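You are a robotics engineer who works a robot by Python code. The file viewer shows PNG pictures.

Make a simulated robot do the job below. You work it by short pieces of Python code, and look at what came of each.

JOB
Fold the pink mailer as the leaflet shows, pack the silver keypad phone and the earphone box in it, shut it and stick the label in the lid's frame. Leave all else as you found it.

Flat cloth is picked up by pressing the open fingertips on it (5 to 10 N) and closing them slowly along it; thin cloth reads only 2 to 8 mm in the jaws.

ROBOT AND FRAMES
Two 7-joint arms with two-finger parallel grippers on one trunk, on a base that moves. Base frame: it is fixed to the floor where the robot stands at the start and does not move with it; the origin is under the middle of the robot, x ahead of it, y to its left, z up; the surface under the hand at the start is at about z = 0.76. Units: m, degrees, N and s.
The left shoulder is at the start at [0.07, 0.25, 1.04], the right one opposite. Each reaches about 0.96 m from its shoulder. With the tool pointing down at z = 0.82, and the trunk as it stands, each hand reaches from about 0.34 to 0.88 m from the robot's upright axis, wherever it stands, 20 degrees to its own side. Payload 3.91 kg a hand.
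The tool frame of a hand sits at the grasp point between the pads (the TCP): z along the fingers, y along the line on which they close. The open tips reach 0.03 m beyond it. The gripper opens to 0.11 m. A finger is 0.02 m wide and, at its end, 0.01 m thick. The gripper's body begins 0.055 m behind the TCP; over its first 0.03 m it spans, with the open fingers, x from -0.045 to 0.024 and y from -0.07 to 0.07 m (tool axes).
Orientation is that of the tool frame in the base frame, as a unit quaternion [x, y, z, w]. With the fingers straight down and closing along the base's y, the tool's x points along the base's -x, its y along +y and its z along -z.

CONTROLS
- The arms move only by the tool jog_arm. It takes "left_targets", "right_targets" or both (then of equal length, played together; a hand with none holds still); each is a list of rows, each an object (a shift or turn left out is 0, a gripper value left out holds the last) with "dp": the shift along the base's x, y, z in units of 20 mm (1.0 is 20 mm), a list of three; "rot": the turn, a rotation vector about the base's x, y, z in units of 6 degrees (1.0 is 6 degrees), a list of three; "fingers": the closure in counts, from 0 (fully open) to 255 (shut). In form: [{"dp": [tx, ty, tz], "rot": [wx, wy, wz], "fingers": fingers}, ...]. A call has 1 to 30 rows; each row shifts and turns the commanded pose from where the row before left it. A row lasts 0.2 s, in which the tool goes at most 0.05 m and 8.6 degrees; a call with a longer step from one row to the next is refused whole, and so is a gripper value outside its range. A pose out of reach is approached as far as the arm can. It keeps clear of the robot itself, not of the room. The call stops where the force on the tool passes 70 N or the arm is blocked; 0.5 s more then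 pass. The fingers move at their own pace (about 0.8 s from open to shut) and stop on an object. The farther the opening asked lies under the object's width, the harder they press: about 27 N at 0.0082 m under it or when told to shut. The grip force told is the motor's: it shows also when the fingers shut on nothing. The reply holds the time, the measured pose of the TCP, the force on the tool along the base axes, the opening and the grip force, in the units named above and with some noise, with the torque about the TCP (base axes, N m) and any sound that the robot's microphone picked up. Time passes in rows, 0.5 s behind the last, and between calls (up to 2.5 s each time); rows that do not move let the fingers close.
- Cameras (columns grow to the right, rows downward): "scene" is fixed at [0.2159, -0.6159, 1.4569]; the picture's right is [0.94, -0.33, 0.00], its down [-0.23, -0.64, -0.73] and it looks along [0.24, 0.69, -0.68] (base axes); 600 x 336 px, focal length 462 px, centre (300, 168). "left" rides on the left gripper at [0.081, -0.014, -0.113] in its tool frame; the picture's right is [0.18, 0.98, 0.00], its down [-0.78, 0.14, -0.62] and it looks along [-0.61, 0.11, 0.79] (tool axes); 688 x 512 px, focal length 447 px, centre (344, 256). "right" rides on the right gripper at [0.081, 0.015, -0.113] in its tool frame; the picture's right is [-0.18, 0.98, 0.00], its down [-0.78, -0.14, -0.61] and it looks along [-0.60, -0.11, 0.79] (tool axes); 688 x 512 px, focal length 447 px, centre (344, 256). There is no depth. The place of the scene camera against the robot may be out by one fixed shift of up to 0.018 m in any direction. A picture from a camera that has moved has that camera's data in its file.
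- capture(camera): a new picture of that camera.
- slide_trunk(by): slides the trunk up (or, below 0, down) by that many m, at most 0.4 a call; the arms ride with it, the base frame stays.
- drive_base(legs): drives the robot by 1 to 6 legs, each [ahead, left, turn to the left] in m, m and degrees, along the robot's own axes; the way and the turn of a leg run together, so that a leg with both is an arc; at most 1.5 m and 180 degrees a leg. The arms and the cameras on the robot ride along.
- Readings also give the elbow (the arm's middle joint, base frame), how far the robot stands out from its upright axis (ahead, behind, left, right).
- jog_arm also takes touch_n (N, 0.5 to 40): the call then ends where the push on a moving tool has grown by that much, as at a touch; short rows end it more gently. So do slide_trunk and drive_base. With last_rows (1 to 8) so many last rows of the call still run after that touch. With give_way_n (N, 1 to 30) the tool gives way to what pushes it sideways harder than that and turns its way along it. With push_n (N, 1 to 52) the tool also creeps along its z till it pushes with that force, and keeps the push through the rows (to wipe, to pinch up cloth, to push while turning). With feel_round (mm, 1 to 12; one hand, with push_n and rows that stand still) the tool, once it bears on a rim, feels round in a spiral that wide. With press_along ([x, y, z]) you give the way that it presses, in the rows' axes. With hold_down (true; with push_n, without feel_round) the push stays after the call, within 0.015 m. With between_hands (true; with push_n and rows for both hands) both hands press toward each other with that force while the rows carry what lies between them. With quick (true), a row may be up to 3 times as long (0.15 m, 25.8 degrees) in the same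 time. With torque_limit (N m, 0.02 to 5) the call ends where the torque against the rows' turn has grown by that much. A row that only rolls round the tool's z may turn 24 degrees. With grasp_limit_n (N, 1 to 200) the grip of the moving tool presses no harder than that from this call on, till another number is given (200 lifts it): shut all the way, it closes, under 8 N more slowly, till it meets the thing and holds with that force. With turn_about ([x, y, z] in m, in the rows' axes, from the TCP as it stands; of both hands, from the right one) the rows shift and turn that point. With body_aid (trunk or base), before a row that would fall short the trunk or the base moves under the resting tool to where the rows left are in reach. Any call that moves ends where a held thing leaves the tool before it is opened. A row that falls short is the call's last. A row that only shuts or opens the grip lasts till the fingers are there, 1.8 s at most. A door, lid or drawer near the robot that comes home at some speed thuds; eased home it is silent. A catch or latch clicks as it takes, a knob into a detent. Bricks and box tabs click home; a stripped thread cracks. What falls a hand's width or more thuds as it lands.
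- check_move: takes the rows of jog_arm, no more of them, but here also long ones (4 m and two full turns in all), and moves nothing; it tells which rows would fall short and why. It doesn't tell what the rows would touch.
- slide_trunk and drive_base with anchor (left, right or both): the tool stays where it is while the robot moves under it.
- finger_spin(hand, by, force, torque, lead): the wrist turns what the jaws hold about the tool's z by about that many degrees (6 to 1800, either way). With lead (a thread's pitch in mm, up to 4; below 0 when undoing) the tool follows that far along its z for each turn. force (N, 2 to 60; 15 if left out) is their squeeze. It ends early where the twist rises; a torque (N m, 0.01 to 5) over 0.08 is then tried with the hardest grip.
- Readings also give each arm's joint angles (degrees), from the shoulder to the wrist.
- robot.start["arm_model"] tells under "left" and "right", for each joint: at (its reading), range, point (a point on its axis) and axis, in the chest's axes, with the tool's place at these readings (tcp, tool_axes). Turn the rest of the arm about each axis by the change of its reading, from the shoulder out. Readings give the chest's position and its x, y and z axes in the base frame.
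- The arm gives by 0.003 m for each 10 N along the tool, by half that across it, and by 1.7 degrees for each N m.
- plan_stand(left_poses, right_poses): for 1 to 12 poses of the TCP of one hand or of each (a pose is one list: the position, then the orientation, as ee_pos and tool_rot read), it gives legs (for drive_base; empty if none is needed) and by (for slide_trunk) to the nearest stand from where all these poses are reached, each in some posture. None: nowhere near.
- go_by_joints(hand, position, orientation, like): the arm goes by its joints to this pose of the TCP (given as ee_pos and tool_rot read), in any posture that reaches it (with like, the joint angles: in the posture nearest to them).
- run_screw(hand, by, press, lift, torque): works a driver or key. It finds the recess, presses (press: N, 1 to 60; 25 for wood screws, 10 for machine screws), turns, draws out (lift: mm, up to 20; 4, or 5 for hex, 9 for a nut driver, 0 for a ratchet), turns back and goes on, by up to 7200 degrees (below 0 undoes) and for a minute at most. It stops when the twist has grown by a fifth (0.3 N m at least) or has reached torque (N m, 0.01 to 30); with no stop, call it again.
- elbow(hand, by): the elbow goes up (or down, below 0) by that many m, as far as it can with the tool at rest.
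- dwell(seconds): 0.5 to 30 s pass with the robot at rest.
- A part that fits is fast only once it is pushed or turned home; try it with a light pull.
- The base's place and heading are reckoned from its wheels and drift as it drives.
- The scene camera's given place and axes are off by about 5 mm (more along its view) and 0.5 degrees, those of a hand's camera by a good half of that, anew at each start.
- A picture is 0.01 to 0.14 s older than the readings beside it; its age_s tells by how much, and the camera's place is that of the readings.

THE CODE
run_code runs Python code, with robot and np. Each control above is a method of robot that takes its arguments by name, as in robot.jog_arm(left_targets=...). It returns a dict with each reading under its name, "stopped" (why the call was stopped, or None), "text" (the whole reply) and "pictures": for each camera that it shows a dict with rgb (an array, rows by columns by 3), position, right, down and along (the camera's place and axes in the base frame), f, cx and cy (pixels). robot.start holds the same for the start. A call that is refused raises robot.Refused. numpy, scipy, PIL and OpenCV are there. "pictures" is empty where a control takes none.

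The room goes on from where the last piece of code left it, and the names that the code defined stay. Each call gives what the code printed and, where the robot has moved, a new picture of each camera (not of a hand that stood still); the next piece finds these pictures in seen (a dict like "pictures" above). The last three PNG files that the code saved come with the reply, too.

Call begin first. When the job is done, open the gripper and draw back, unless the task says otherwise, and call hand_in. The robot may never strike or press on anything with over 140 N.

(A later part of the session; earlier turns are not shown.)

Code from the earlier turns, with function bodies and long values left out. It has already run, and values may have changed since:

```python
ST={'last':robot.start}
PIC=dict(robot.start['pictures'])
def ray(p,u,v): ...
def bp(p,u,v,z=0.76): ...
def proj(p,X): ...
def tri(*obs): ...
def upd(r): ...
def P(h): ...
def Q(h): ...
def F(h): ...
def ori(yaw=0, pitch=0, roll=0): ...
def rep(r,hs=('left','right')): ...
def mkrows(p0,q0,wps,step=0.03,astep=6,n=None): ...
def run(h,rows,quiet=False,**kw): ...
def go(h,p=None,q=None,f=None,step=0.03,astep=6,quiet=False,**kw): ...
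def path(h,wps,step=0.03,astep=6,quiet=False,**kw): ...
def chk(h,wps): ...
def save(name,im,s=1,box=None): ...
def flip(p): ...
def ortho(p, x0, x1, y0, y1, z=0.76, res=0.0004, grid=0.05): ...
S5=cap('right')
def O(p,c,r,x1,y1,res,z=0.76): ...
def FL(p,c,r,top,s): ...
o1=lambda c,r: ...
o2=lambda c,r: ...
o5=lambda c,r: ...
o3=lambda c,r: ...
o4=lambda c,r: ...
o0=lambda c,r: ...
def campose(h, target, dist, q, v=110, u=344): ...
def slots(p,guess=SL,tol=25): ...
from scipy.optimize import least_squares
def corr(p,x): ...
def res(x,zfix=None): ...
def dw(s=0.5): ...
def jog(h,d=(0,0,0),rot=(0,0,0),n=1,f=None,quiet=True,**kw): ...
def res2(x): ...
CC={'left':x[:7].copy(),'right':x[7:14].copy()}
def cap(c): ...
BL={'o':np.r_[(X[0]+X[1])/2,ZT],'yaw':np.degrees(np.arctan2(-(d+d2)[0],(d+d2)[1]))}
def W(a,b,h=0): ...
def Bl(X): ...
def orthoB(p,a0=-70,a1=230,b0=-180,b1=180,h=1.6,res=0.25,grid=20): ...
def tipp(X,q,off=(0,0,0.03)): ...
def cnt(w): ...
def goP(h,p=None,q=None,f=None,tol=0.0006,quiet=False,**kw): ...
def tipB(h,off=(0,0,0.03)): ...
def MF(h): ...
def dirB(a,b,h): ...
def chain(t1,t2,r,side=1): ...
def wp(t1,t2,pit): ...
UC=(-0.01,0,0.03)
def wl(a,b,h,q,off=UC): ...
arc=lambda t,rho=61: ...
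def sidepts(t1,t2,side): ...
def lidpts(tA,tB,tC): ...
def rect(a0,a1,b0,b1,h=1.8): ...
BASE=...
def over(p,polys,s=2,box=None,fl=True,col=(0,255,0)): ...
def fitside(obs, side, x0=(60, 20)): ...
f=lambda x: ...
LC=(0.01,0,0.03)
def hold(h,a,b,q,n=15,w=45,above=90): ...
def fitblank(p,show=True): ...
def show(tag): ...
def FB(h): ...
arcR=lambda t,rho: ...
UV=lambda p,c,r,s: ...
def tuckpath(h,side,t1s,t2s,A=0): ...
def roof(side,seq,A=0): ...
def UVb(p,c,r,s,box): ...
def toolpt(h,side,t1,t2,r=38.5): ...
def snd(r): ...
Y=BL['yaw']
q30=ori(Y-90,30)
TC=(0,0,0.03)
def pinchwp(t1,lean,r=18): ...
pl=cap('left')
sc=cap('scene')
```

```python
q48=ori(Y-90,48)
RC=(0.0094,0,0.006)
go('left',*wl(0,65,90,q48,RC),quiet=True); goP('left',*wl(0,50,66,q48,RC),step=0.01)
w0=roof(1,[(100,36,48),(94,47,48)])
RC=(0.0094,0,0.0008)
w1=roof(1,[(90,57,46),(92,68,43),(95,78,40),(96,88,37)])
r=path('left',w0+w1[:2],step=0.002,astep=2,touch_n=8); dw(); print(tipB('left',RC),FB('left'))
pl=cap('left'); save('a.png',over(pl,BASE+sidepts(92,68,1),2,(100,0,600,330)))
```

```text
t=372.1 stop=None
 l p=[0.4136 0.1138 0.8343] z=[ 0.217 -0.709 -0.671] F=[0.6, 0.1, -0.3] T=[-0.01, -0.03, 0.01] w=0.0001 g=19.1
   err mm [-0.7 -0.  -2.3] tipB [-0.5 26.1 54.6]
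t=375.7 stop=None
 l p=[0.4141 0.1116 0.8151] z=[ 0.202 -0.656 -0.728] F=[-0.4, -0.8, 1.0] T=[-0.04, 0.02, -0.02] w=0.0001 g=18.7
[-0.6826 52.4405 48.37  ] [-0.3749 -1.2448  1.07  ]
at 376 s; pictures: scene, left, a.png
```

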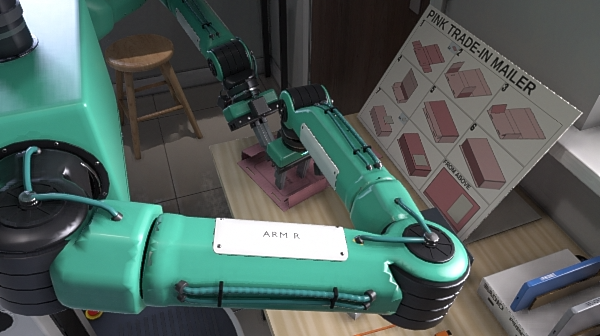

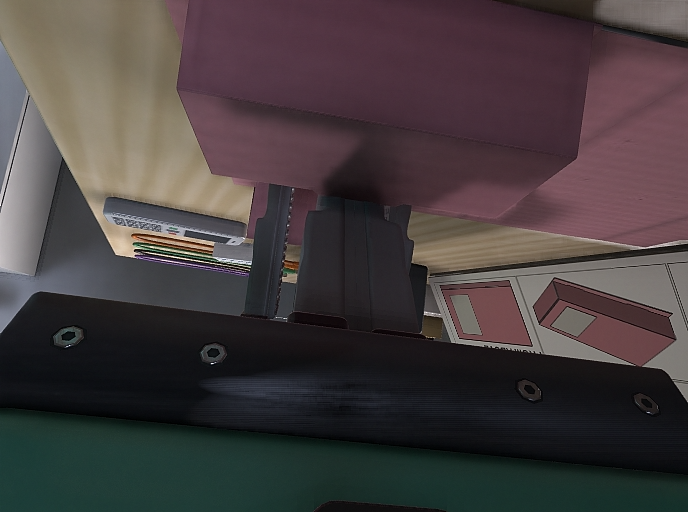

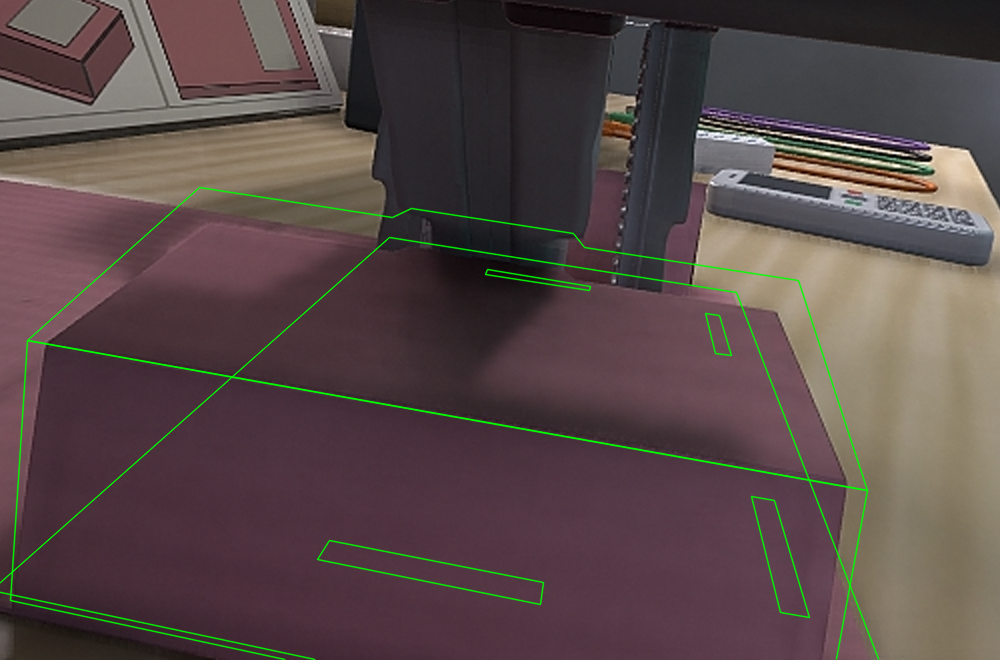

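```python
wpsL=[wl(0,31,18,ori(Y-90,41),LC),wl(0,32,10,ori(Y-90,39),LC),wl(0,35,5,ori(Y-90,40),LC),wl(0,42,4.8,ori(Y-90,43),LC)]
r=path('left',wpsL,step=0.002,astep=1.5,touch_n=7); dw(); print(tipB('left',LC),FB('left'))
pl=cap('left'); save('a.png',over(pl,BASE+sidepts(92,118,1),2,(50,0,650,330)))
if not r['stopped']:
    r=path('left',[wl(0,49,5,ori(Y-90,41),LC),wl(0,56,5.5,ori(Y-90,33),LC),wl(0,62,6,ori(Y-90,25),LC),wl(0,65,6,ori(Y-90,20),LC)],step=0.002,astep=1.5,touch_n=6); print(snd(r)); dw(); print(tipB('left',LC),FB('left'))
    pl=cap('left'); save('b.png',over(pl,BASE+sidepts(92,143,1),2,(50,0,650,330)))
```

```text
t=380.3 stop=None
 l p=[0.4123 0.1218 0.7932] z=[ 0.201 -0.648 -0.735] F=[0.2, -1.7, 0.4] T=[-0.02, -0.04, -0.02] w=0.0001 g=19.2
[ 0.675  43.2408  4.8747] [-0.4231 -0.6767  0.64  ]
t=385.0 stop=None
 l p=[0.4093 0.129  0.7976] z=[ 0.095 -0.334 -0.938] F=[1.3, -0.8, 1.1] T=[-0.05, -0.03, -0.02] w=0.0001 g=19.3
[]
[-0.614  63.1911  6.3955] [ 0.3487 -1.7551  1.07  ]
at 385 s; pictures: scene, left, a.png, b.png
```

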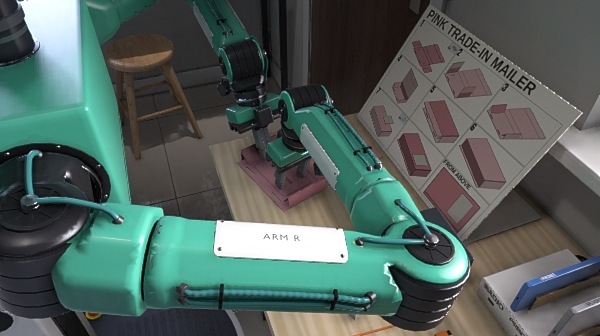

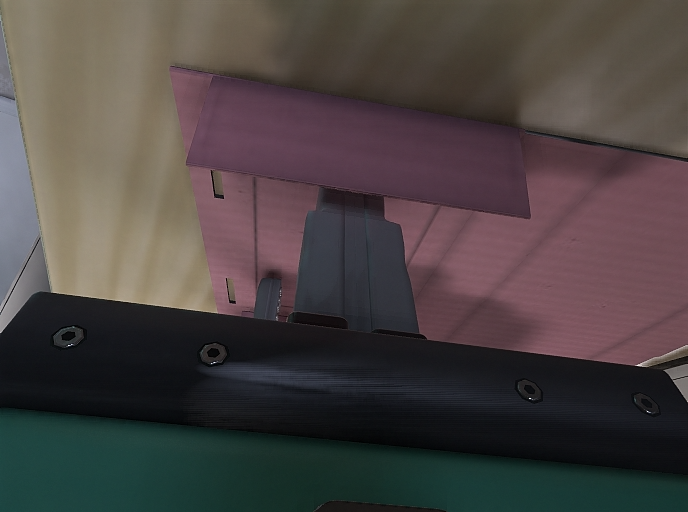

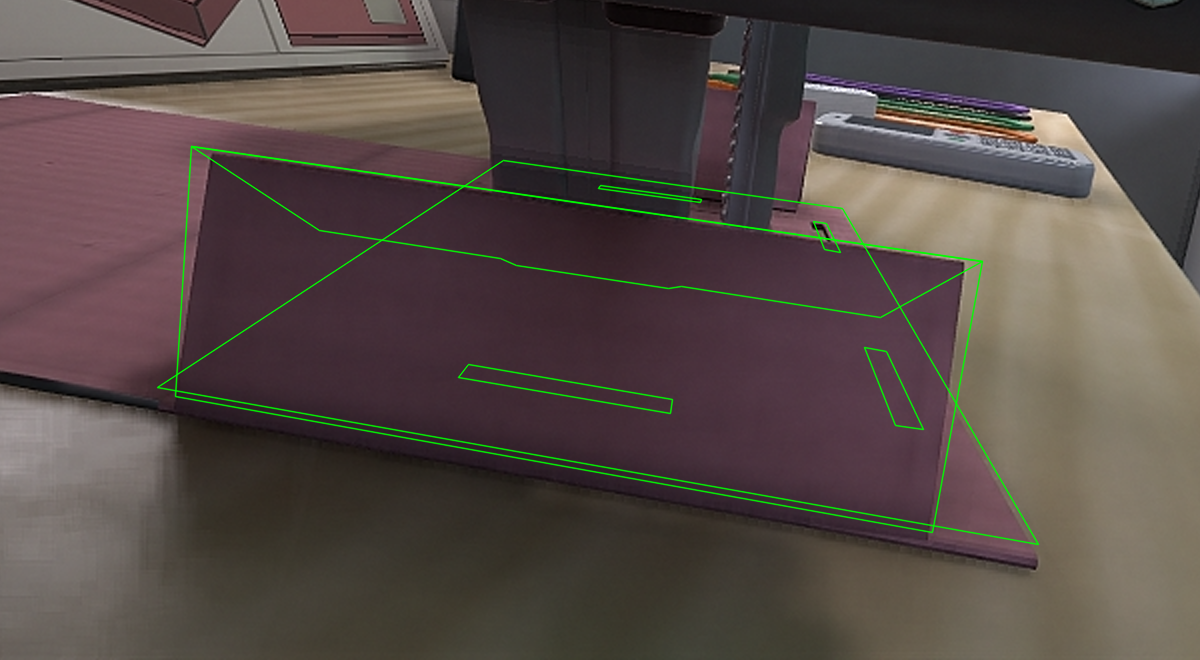

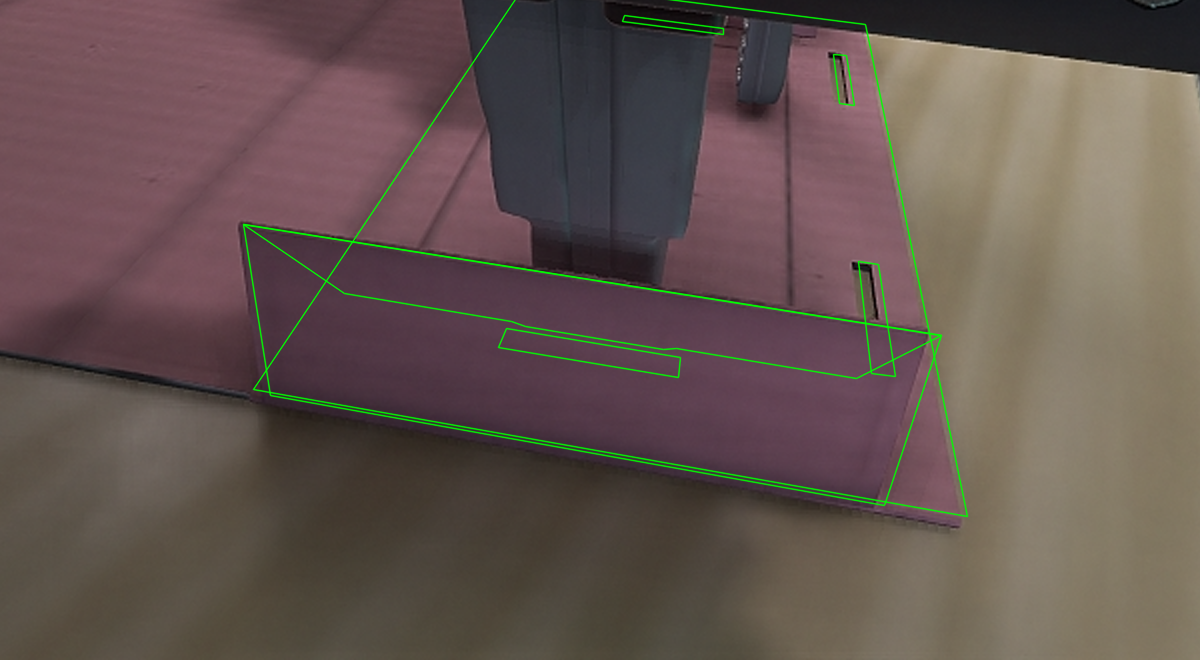

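```python
for i in range(9):
    r=jog('left',dirB(0,0.0012,-0.0001),n=2); s=snd(r); r=dw(0.5); s+=snd(r); print(tipB('left',LC),FB('left'),s)
    if s or FB('left')[1]<-4.5: break
pl=cap('left'); save('b.png',over(pl,BASE+sidepts(90,149,1),2,(50,0,650,330)))
```

```text
[-0.2947 63.8628  5.3913] [ 0.1547 -1.2894  0.64  ] []
[-0.5792 64.5814  5.7943] [-0.166  -1.1406  1.25  ] []
[-0.2227 66.4584  5.1943] [-0.122  -1.2374  1.2   ] []
[-0.7346 68.2701  4.9915] [ 0.2625 -0.8623  0.53  ] ['heard: click']
at 390 s; pictures: scene, left, b.png
```

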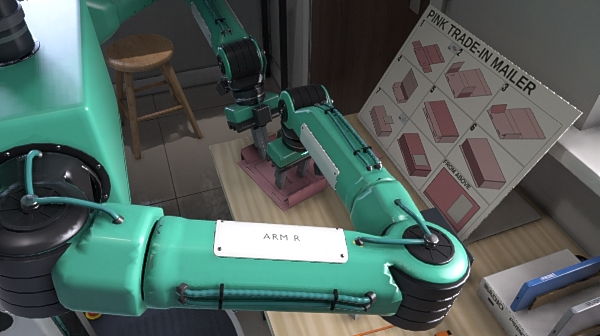

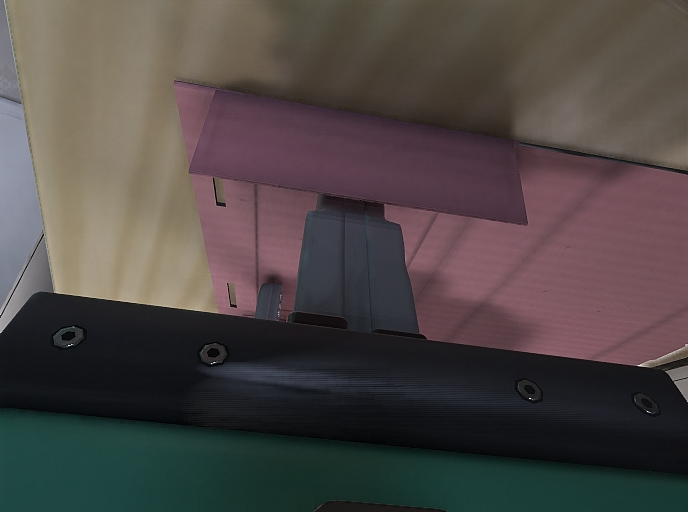

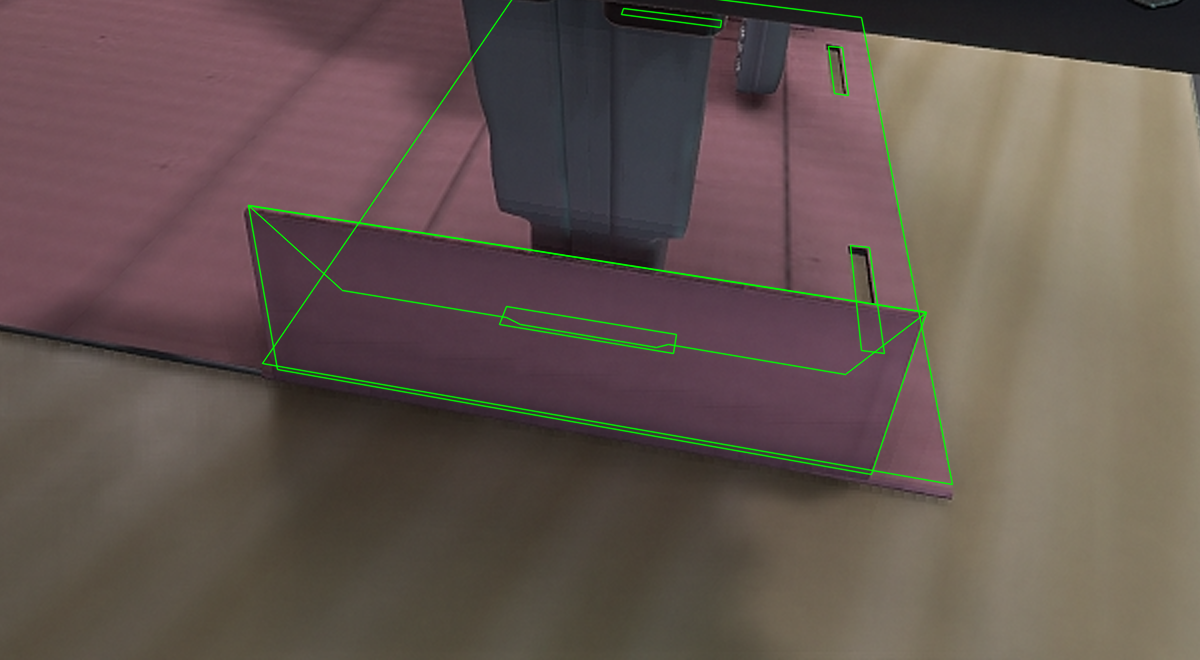

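```python
r=path('left',[wl(0,56,8,ori(Y-90,20),LC),wl(0,56,50,ori(Y-90,15),LC),wl(0,110,130,ori(Y-90,5),LC)],step=0.008,quiet=True); print(snd(r))
jog('right',(0,0,0.07),n=4)
go('right',[0.43,-0.19,0.93],ori(60,0),f=0,quiet=True)
q=ori(Y-10,5); go('left',campose('left',W(10,0,0),0.30,q),q,f=0,quiet=True); dw()
pl=cap('left'); T1=pl; fitblank(pl); save('a.png',over(pl,BASE+sidepts(90,149,1)+sidepts(90,149,-1),2.5,(130,0,600,300),col=(0,200,0)))
PH=[]
for yaw,pit,tg,d in((80,0,(0.39,-0.2,.77),.3),(10,0,(0.41,-0.21,.77),.32),(40,25,(0.52,-0.22,.82),.28)):
    q=ori(yaw,pit); go('right',campose('right',tg,d,q),q,quiet=True); dw(); PH.append(cap('right'))
save('b.png',np.vstack([p['rgb'][:330] for p in PH]),1.5)
```

```text
[]
{2: array([ 0.1, -0.2]), 3: array([ 0.4, -0.1])}
at 410 s; pictures: scene, right, left, a.png, b.png
```

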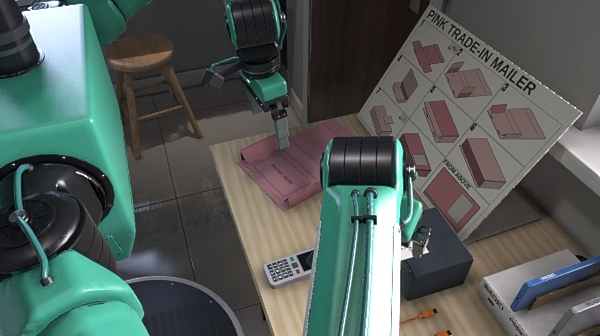

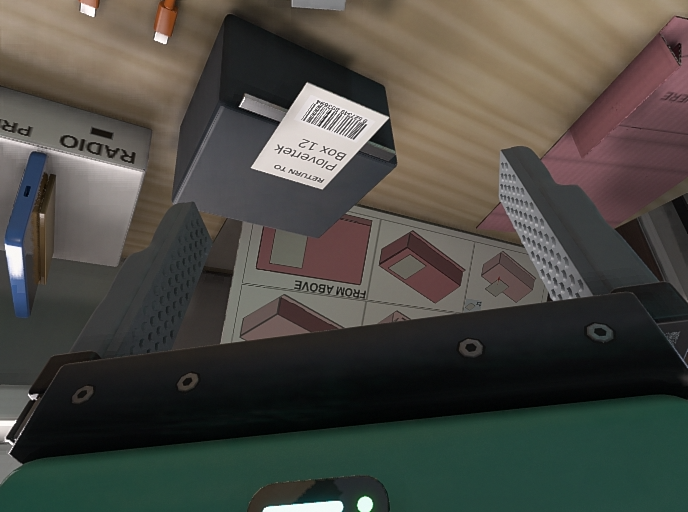

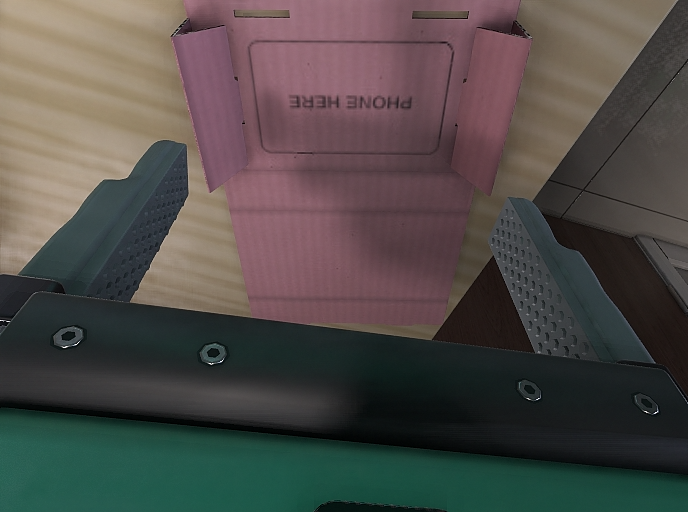

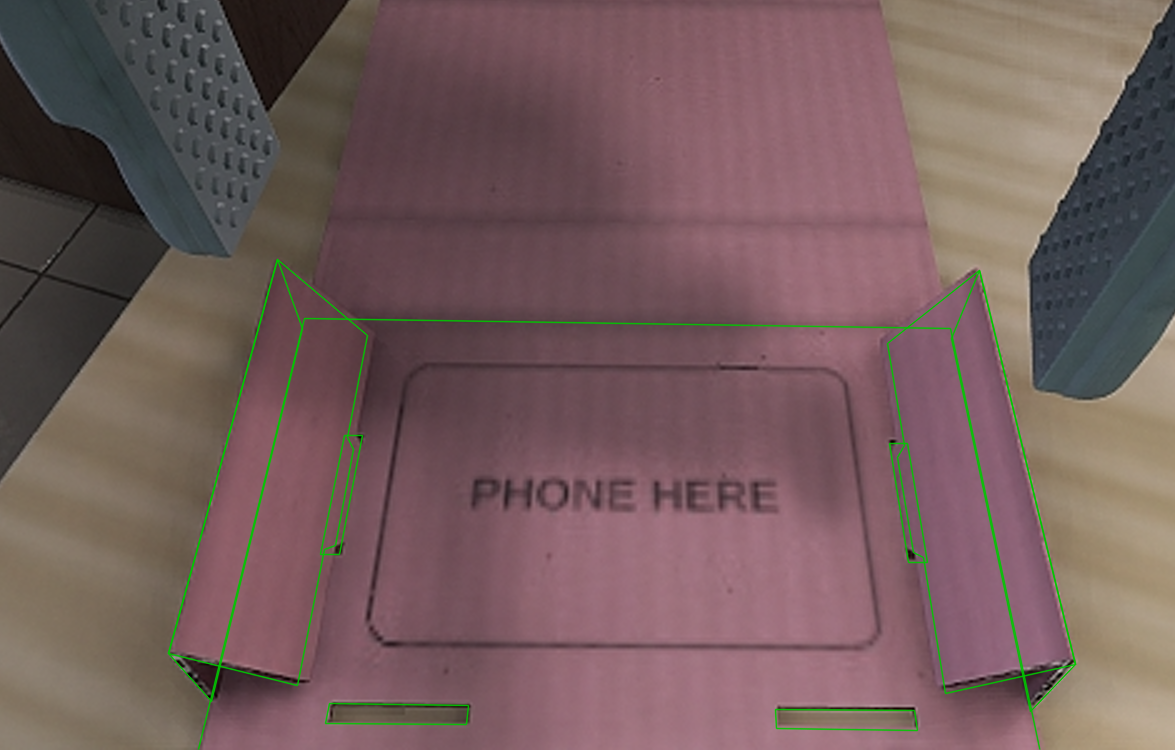

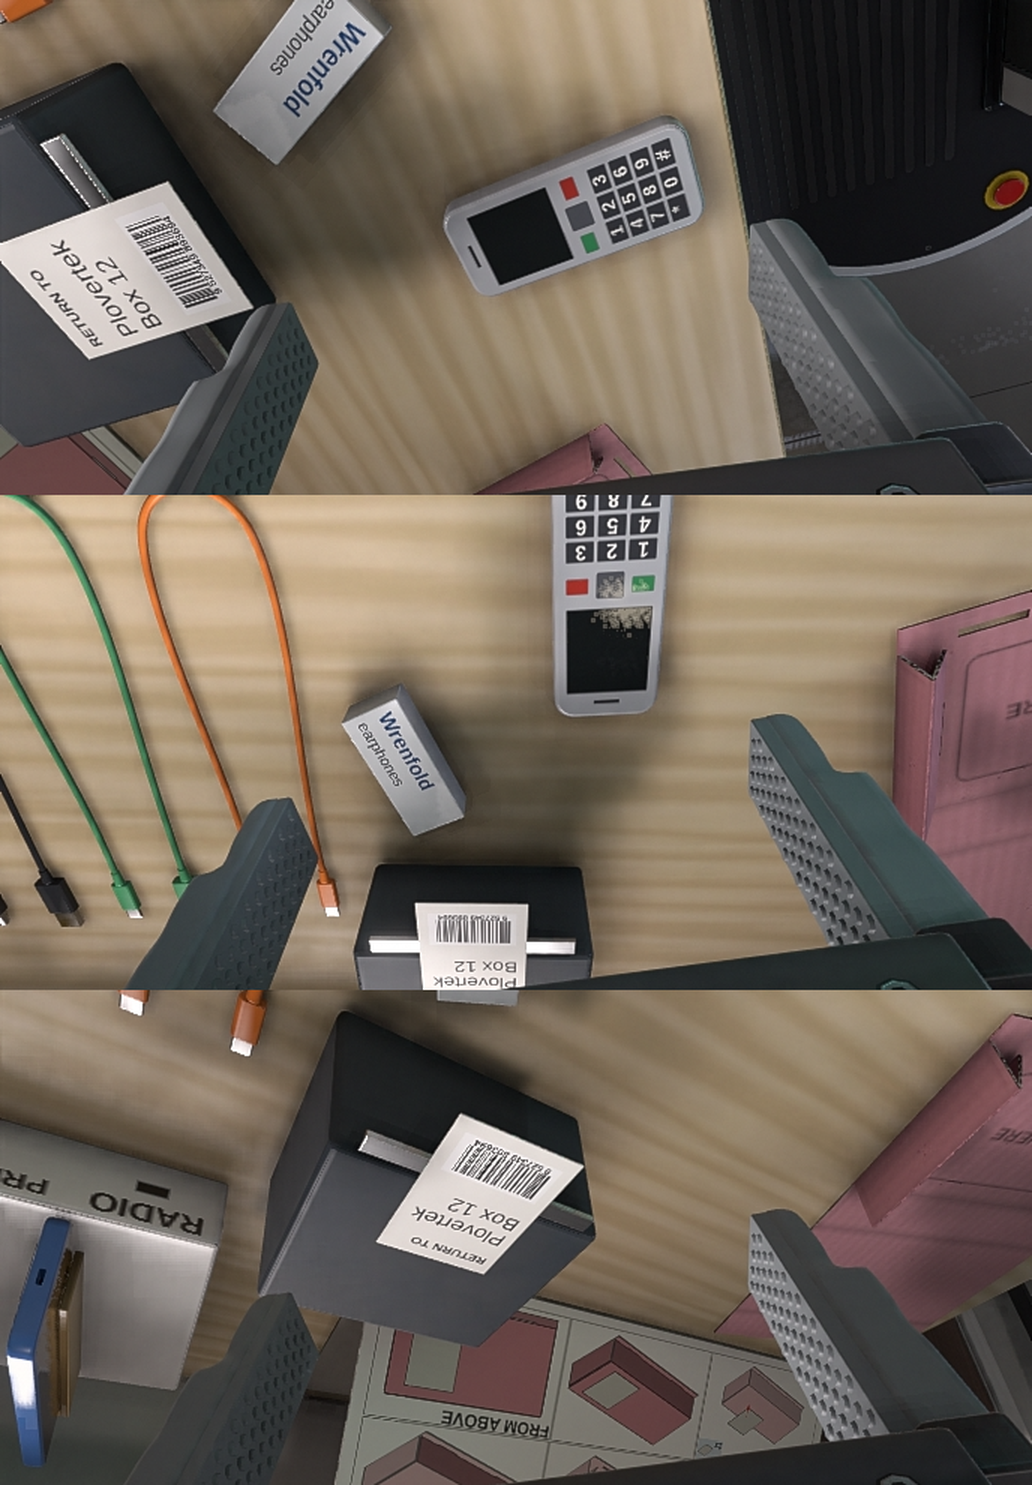

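```python
v=lambda i,c,r:(PH[i],c/1.5,(r-495*i)/1.5)
S5c=corr(S5,CC['right'])
def o5c(c,r):
    _,u,vv=o5(c,r); return (S5c,u,vv)
pts={'lab nr':[v(0,170,181),v(2,461,1114),v(1,415,903),o5c(633,564)],
'lab nl':[v(0,255,308),v(2,583,1166),v(1,528,904),o5c(477,560)],
'lab fl':[v(0,90,359),v(2,486,1273),o5c(483,334)],
'lab fr':[v(2,376,1242),o5c(638,337)],
'disp fl top':[v(2,479,1346),v(0,22,445),o5c(392,150)],
'bar r':[v(0,60,135),v(2,366,1131),v(1,371,940),o5c(704,495)],
'eb fr':[v(0,214,112),v(1,416,835),o5c(658,615)],
'eb fl':[v(0,276,164),v(1,459,817),o5c(588,645)],
'eb nl':[v(0,387,32),v(1,386,697),o5c(661,808)],
'eb nr':[v(1,342,721),o5c(729,781)],
'sc fr':[v(0,468,218),v(1,567,693),o5c(460,812)],
'sc fl':[v(0,497,282),v(1,649,690),o5c(364,816)],
'sc nl':[v(0,575,254),v(1,653,606),o5c(369,912)],
'sc nr':[v(0,543,188),v(1,567,611),o5c(463,908)]}
TP={}
for k,o in pts.items():
    TP[k],e=tri(*o); print(k,TP[k],np.abs(e).max())
save('a.png',ortho(PH[0],0.29,0.56,-0.32,-0.10,z=0.7745,res=0.00025,grid=0.02))
```

```text
lab nr [ 0.4974 -0.2565  0.833 ] 1.7
lab nl [ 0.4992 -0.2039  0.833 ] 1.0
lab fl [ 0.5748 -0.2068  0.8342] 1.5
lab fr [ 0.5739 -0.2589  0.834 ] 0.3
disp fl top [ 0.6389 -0.1774  0.8329] 3.5
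bar r [ 0.5226 -0.2812  0.8295] 1.8
eb fr [ 0.4998 -0.2633  0.7722] 0.5
eb fl [ 0.4855 -0.2376  0.7786] 1.1
eb nl [ 0.4204 -0.2658  0.7795] 2.6
eb nr [ 0.4338 -0.2909  0.7732] 0.2
sc fr [ 0.4226 -0.1845  0.7703] 0.8
sc fl [ 0.4231 -0.1457  0.7651] 1.1
sc nl [ 0.3837 -0.1485  0.7683] 1.4
sc nr [ 0.3855 -0.1858  0.7706] 0.4
at 410 s; pictures: a.png
```

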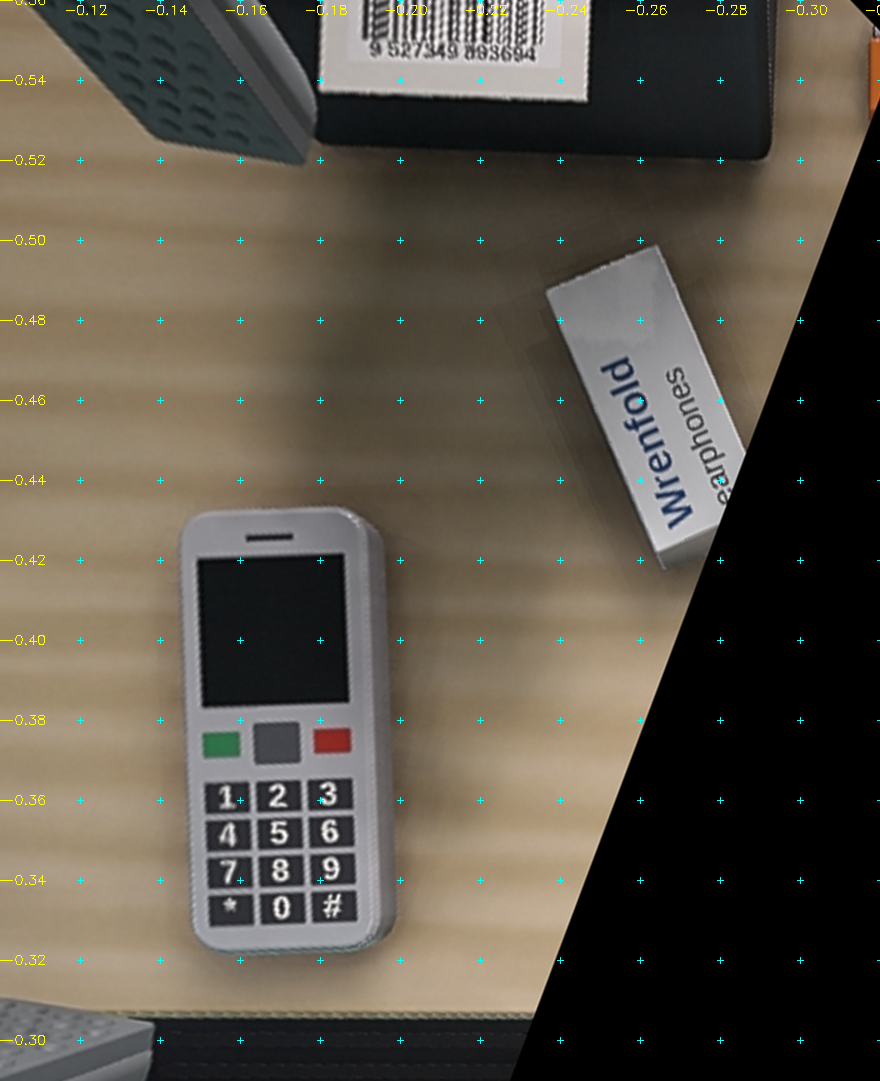

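```python
go('left',[0.45,0.36,0.98],ori(Y-90,20),f=255,quiet=True)
qh=ori(Y,22)
chk('right',[wl(-20,0,100,qh,LC),wl(-20,0,2,qh,LC),wl(-20,32,2,qh,LC)])
path('right',[([0.42,-0.08,0.95],qh,cnt(75))],quiet=True)
path('right',[wl(-20,0,70,qh,LC)],quiet=True)
go('right',*wl(-20,0,9,qh,LC),step=0.012,quiet=True)
r=jog('right',(0,0,-0.012),n=6,touch_n=3); r=jog('right',n=4,push_n=7,press_along=[0,0,-1]); dw(); p0=P('right'); print(tipB('right',LC),FB('right'))
r=jog('right',(-0.004,0.031,0),n=16,push_n=7,press_along=[0,0,-1]); dw(); print(P('right')-p0,FB('right'))
BL['o']=BL['o']+(P('right')-p0)*[1,1,0]
r=jog('right',n=6,push_n=15,press_along=[0,0,-1],hold_down=True)
pr=cap('right'); save('a.png',over(pr,BASE+sidepts(90,149,1)+sidepts(90,149,-1)+lidpts(0,0,0),1.6))
sc=cap('scene'); save('c.png',over(sc,BASE+lidpts(0,0,0),5,(200,90,400,230),False))
```

```text
every row is in reach
t=421.7 stop=stopped in row 6 (right hand): the force on the tool changed by as much as was asked; the commanded pose now lies on the row's line, as far along as the tool got
 r p=[0.408  0.0622 0.7943] z=[ 0.357  0.11  -0.928] F=[0.4, 0.9, 0.1] T=[0.02, -0.02, 0.0] w=0.0749 g=0.1
[-19.0485   0.7579   2.64  ] [-0.5089 -0.2332  7.13  ]
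[-0.0053  0.0305 -0.0006] [-0.8605 -2.0593  5.62  ]
at 429 s; pictures: scene, right, left, a.png, c.png
```

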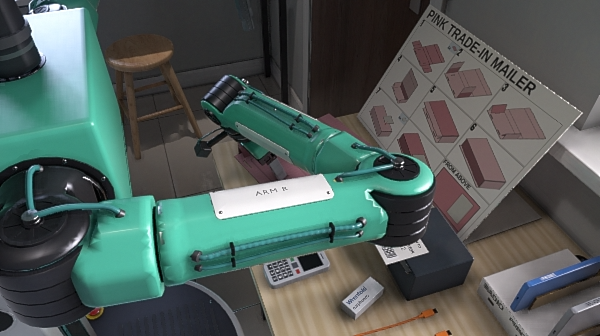

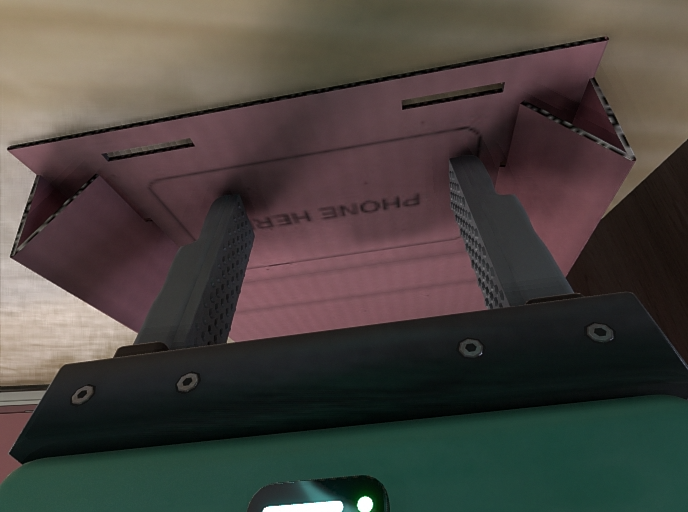

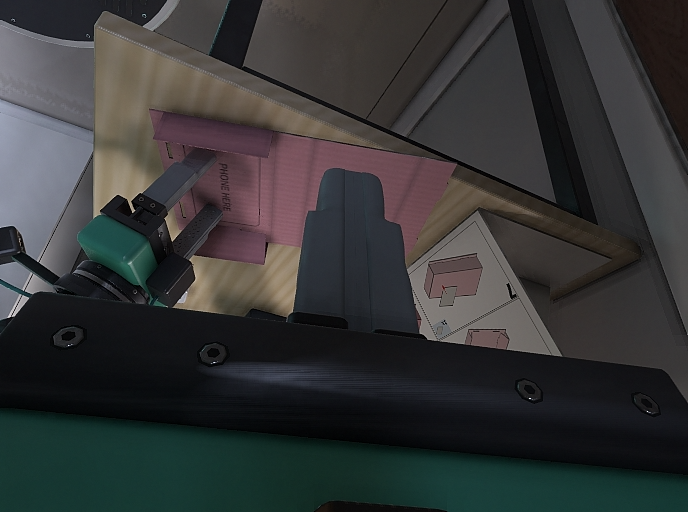

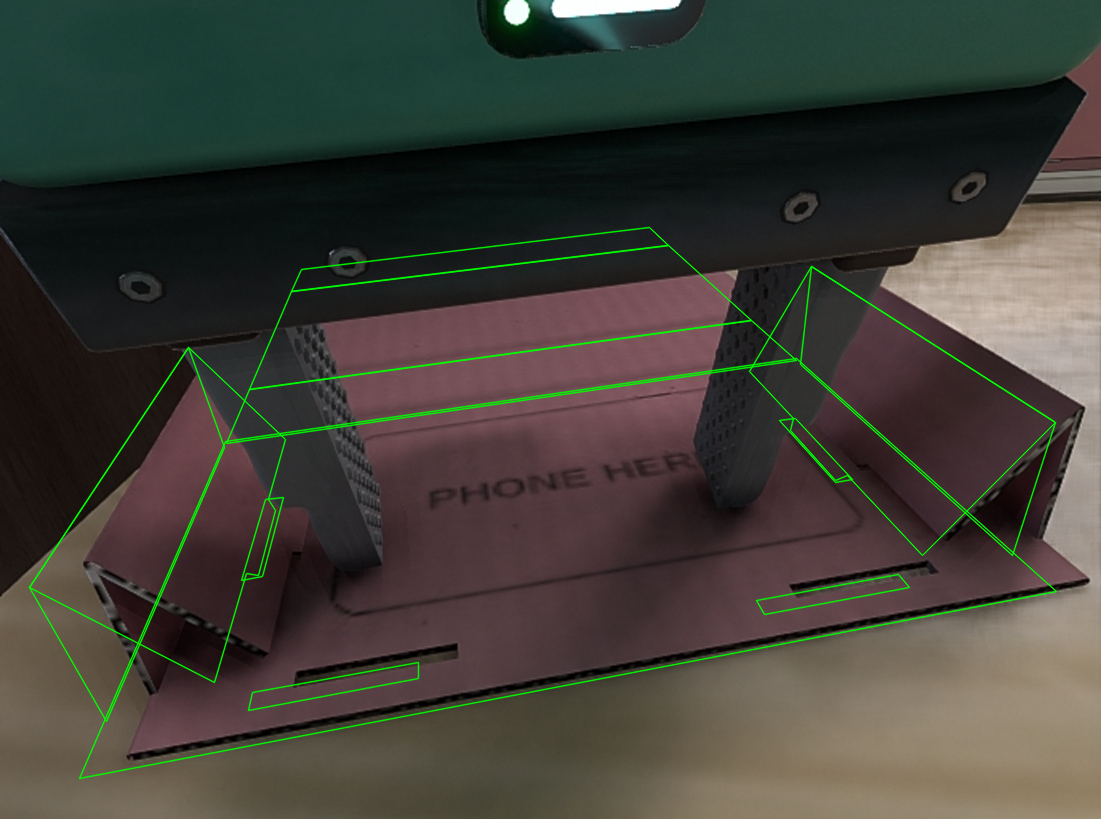

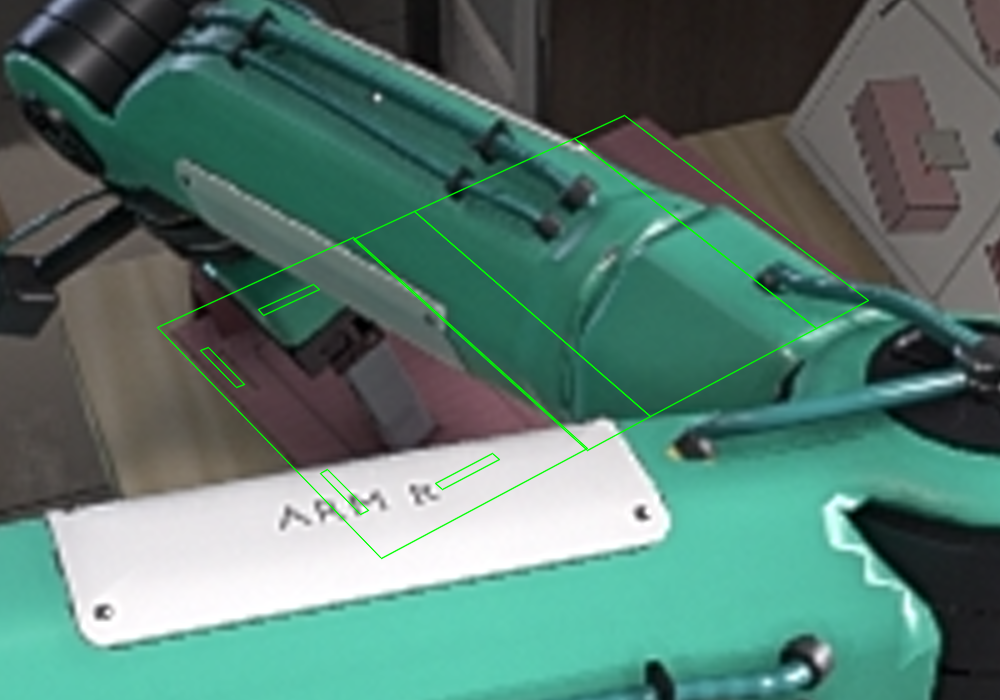

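```python
def fitpose(obs):
    o0=BL['o'].copy(); y0=BL['yaw']
    def f(x):
        BL['o']=o0+[x[0]/1000,x[1]/1000,0]; BL['yaw']=y0+x[2]
        return np.concatenate([proj(p,W(*X))-[u,v] for p,X,u,v in obs])
    s=least_squares(f,[0,0,0.],diff_step=None); f(s.x); print('shift',s.x,'res',np.round(s.fun,1),BL)
pr=PIC['right']
fitpose([(pr,X,*UV(pr,c,r,1.6)) for X,c,r in (((-58,88.5,1.8),128,755),((-58,-88.5,1.8),1089,579),((-46.5,89,34),84,563),((-46.5,-89,34),1084,408),((-46.8,33,1.8),457,645),((-46.8,-33,1.8),791,585))])
Y=BL['yaw']
for a in (120,150,170,181,200,214): print(a,W(a,88.5))
pl=cap('left'); save('a.png',orthoB(pl,a0=-70,a1=260,b0=-100,b1=160,res=0.3))
```

```text
shift [ 4.4669 -6.7362 -0.3377] res [-2.8  0.4  2.9 -0.2  1.5 -0.6 -2.7  0.5 -0.7 -0.3  2.  -1.5] {'o': array([0.4273, 0.0915, 0.7596]), 'yaw': np.float64(16.4240551746036)}
120 [0.5174 0.2103 0.7596]
150 [0.5462 0.2188 0.7596]
170 [0.5654 0.2244 0.7596]
181 [0.5759 0.2275 0.7596]
200 [0.5941 0.2329 0.7596]
214 [0.6076 0.2369 0.7596]
at 429 s; pictures: a.png
```

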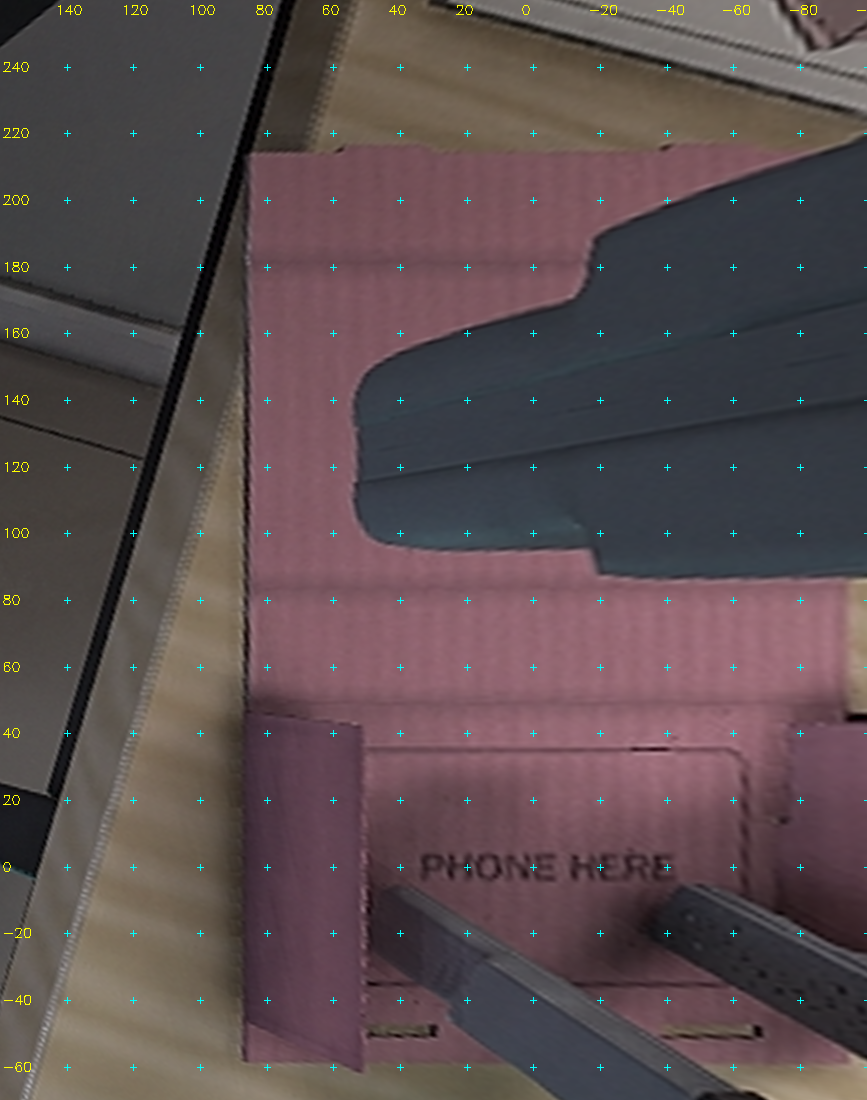

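```python
BL['o']=W(0,-1.5,0)
print(ST['right_elbow'])
q58=ori(Y-90,58)
def lidwp(t,rho,b=70): 
    t=np.radians(t); return wl(49+rho*np.cos(t)+11,b,rho*np.sin(t)-11,q58)
pre=[wl(200,130,40,q58),wl(200,110,-14,q58)]
seq=[wl(200,78,0,q58),wl(198,76,18,q58),wl(185,70,20,q58),wl(160,70,22,q58)]+[lidwp(t,rho) for t,rho in((27,92),(38,88),(50,86),(62,86),(74,86),(84,86))]+[wl(52,70,76,q58)]
chk('left',pre+[wl(200,78,-14,q58)]+seq)
path('left',pre,step=0.02,quiet=True)
goP('left',*wl(200,78,-14,q58),step=0.006,touch_n=4); print(tipB('left',UC))
r=path('left',seq[:5],step=0.005,touch_n=6); dw(); print(tipB('left',UC),FB('left'))
```

```text
[0.4713, -0.2728, 1.0082]
every row is in reach
t=435.8 stop=None
 l p=[0.5881 0.2496 0.7529] z=[ 0.238 -0.814 -0.529] F=[-0.4, 0.3, -0.1] T=[-0.02, -0.01, -0.03] w=0.0000 g=21.1
   err mm [-0.7 -1.3 -0.1] tipB [198.9  82.3 -22.6]
[198.8869  76.9741 -14.1003]
t=438.7 stop=stopped in row 12 (left hand): the force on the tool changed by as much as was asked; the commanded pose now lies on the row's line, as far along as the tool got
 l p=[0.5764 0.2389 0.7874] z=[ 0.243 -0.814 -0.527] F=[-0.1, 0.6, -1.2] T=[0.06, -0.01, 0.02] w=0.0000 g=20.5
[185.0162  70.8649  19.8715] [ 0.3364  0.9642 -0.13  ]
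at 439 s; pictures: scene, left
```

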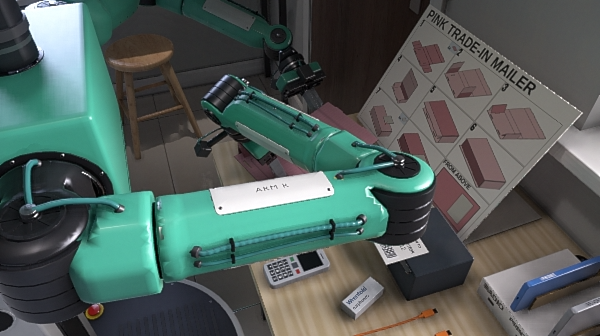

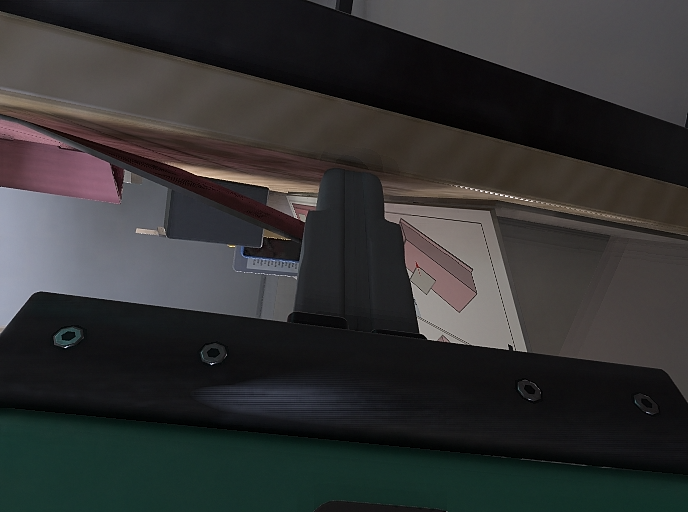

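```python
seq2=[wl(184,71,30,q58),wl(160,70,32,q58)]+[lidwp(t,rho) for t,rho in((30,92),(40,88),(50,86),(62,86))]
r=path('left',seq2,step=0.005,touch_n=6); dw(); print(tipB('left',UC),FB('left'))
pl=cap('left'); save('a.png',over(pl,BASE+lidpts(55,12,0),1.6))
```

```text
t=440.8 stop=stopped in row 6 (left hand): the force on the tool changed by as much as was asked; the commanded pose now lies on the row's line, as far along as the tool got
 l p=[0.5751 0.2392 0.7963] z=[ 0.234 -0.814 -0.531] F=[-0.4, 1.7, -0.9] T=[0.0, -0.02, 0.0] w=0.0000 g=21.4
[182.3184  69.6801  29.5898] [ 0.8602  2.1755 -0.71  ]
at 441 s; pictures: scene, left, a.png
```

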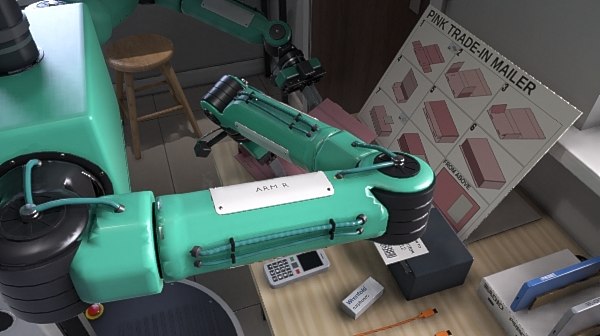

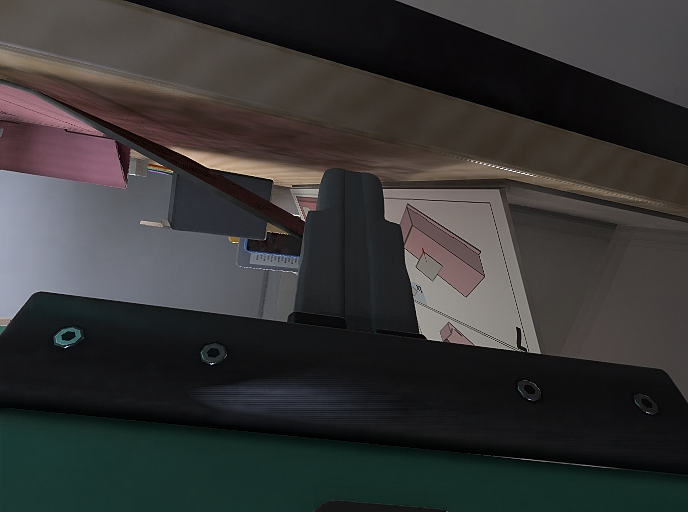

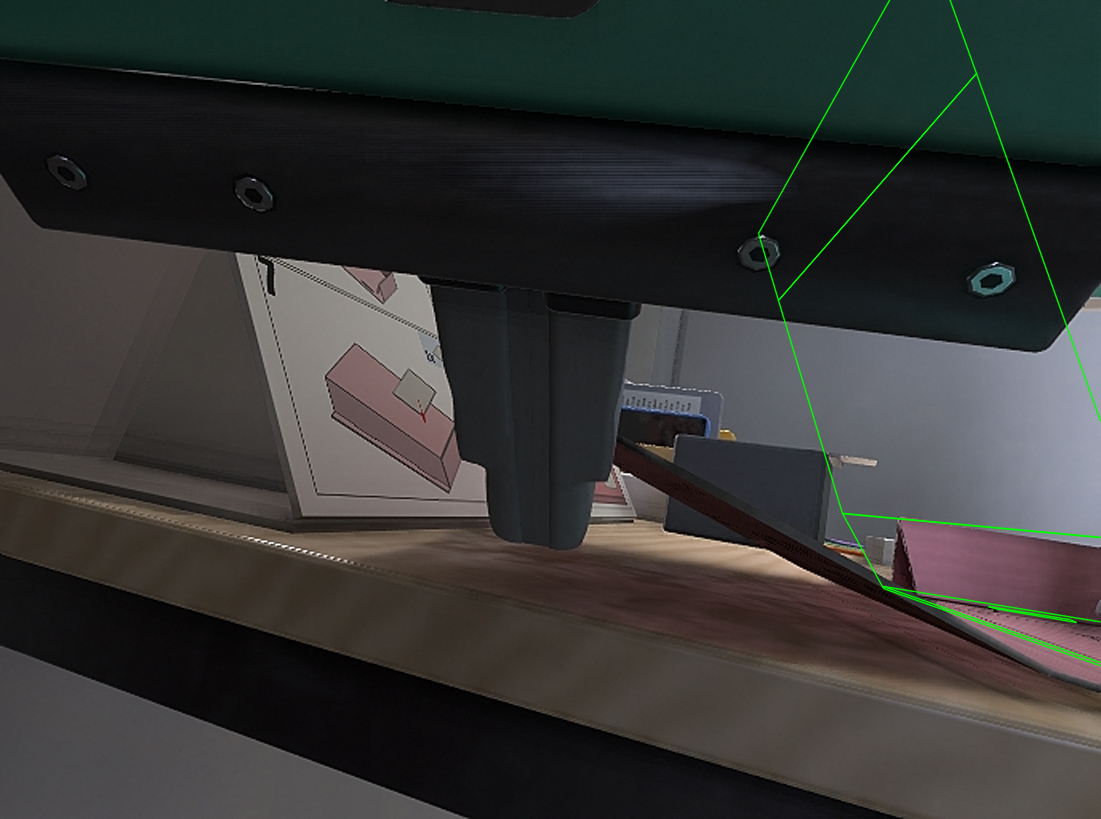

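```python
def lidwp(t,rho,b=76): 
    t=np.radians(t); return wl(49+rho*np.cos(t)+11,b,rho*np.sin(t)-7,q58)
seq2=[wl(182,76,33,q58),wl(160,76,35,q58)]+[lidwp(t,rho) for t,rho in((30,92),(40,88),(50,86),(62,86))]
r=path('left',seq2,step=0.005,touch_n=6); dw(); print(tipB('left',UC),FB('left'))
pl=cap('left'); save('a.png',over(pl,BASE+lidpts(55,12,0),1.6))
```

```text
t=446.5 stop=None
 l p=[0.4939 0.2214 0.8369] z=[ 0.235 -0.813 -0.533] F=[1.3, 0.4, -1.1] T=[0.04, 0.0, 0.03] w=0.0000 g=21.9
[100.6297  76.5577  69.7898] [ 1.2409  0.8853 -2.17  ]
at 447 s; pictures: scene, left, a.png
```

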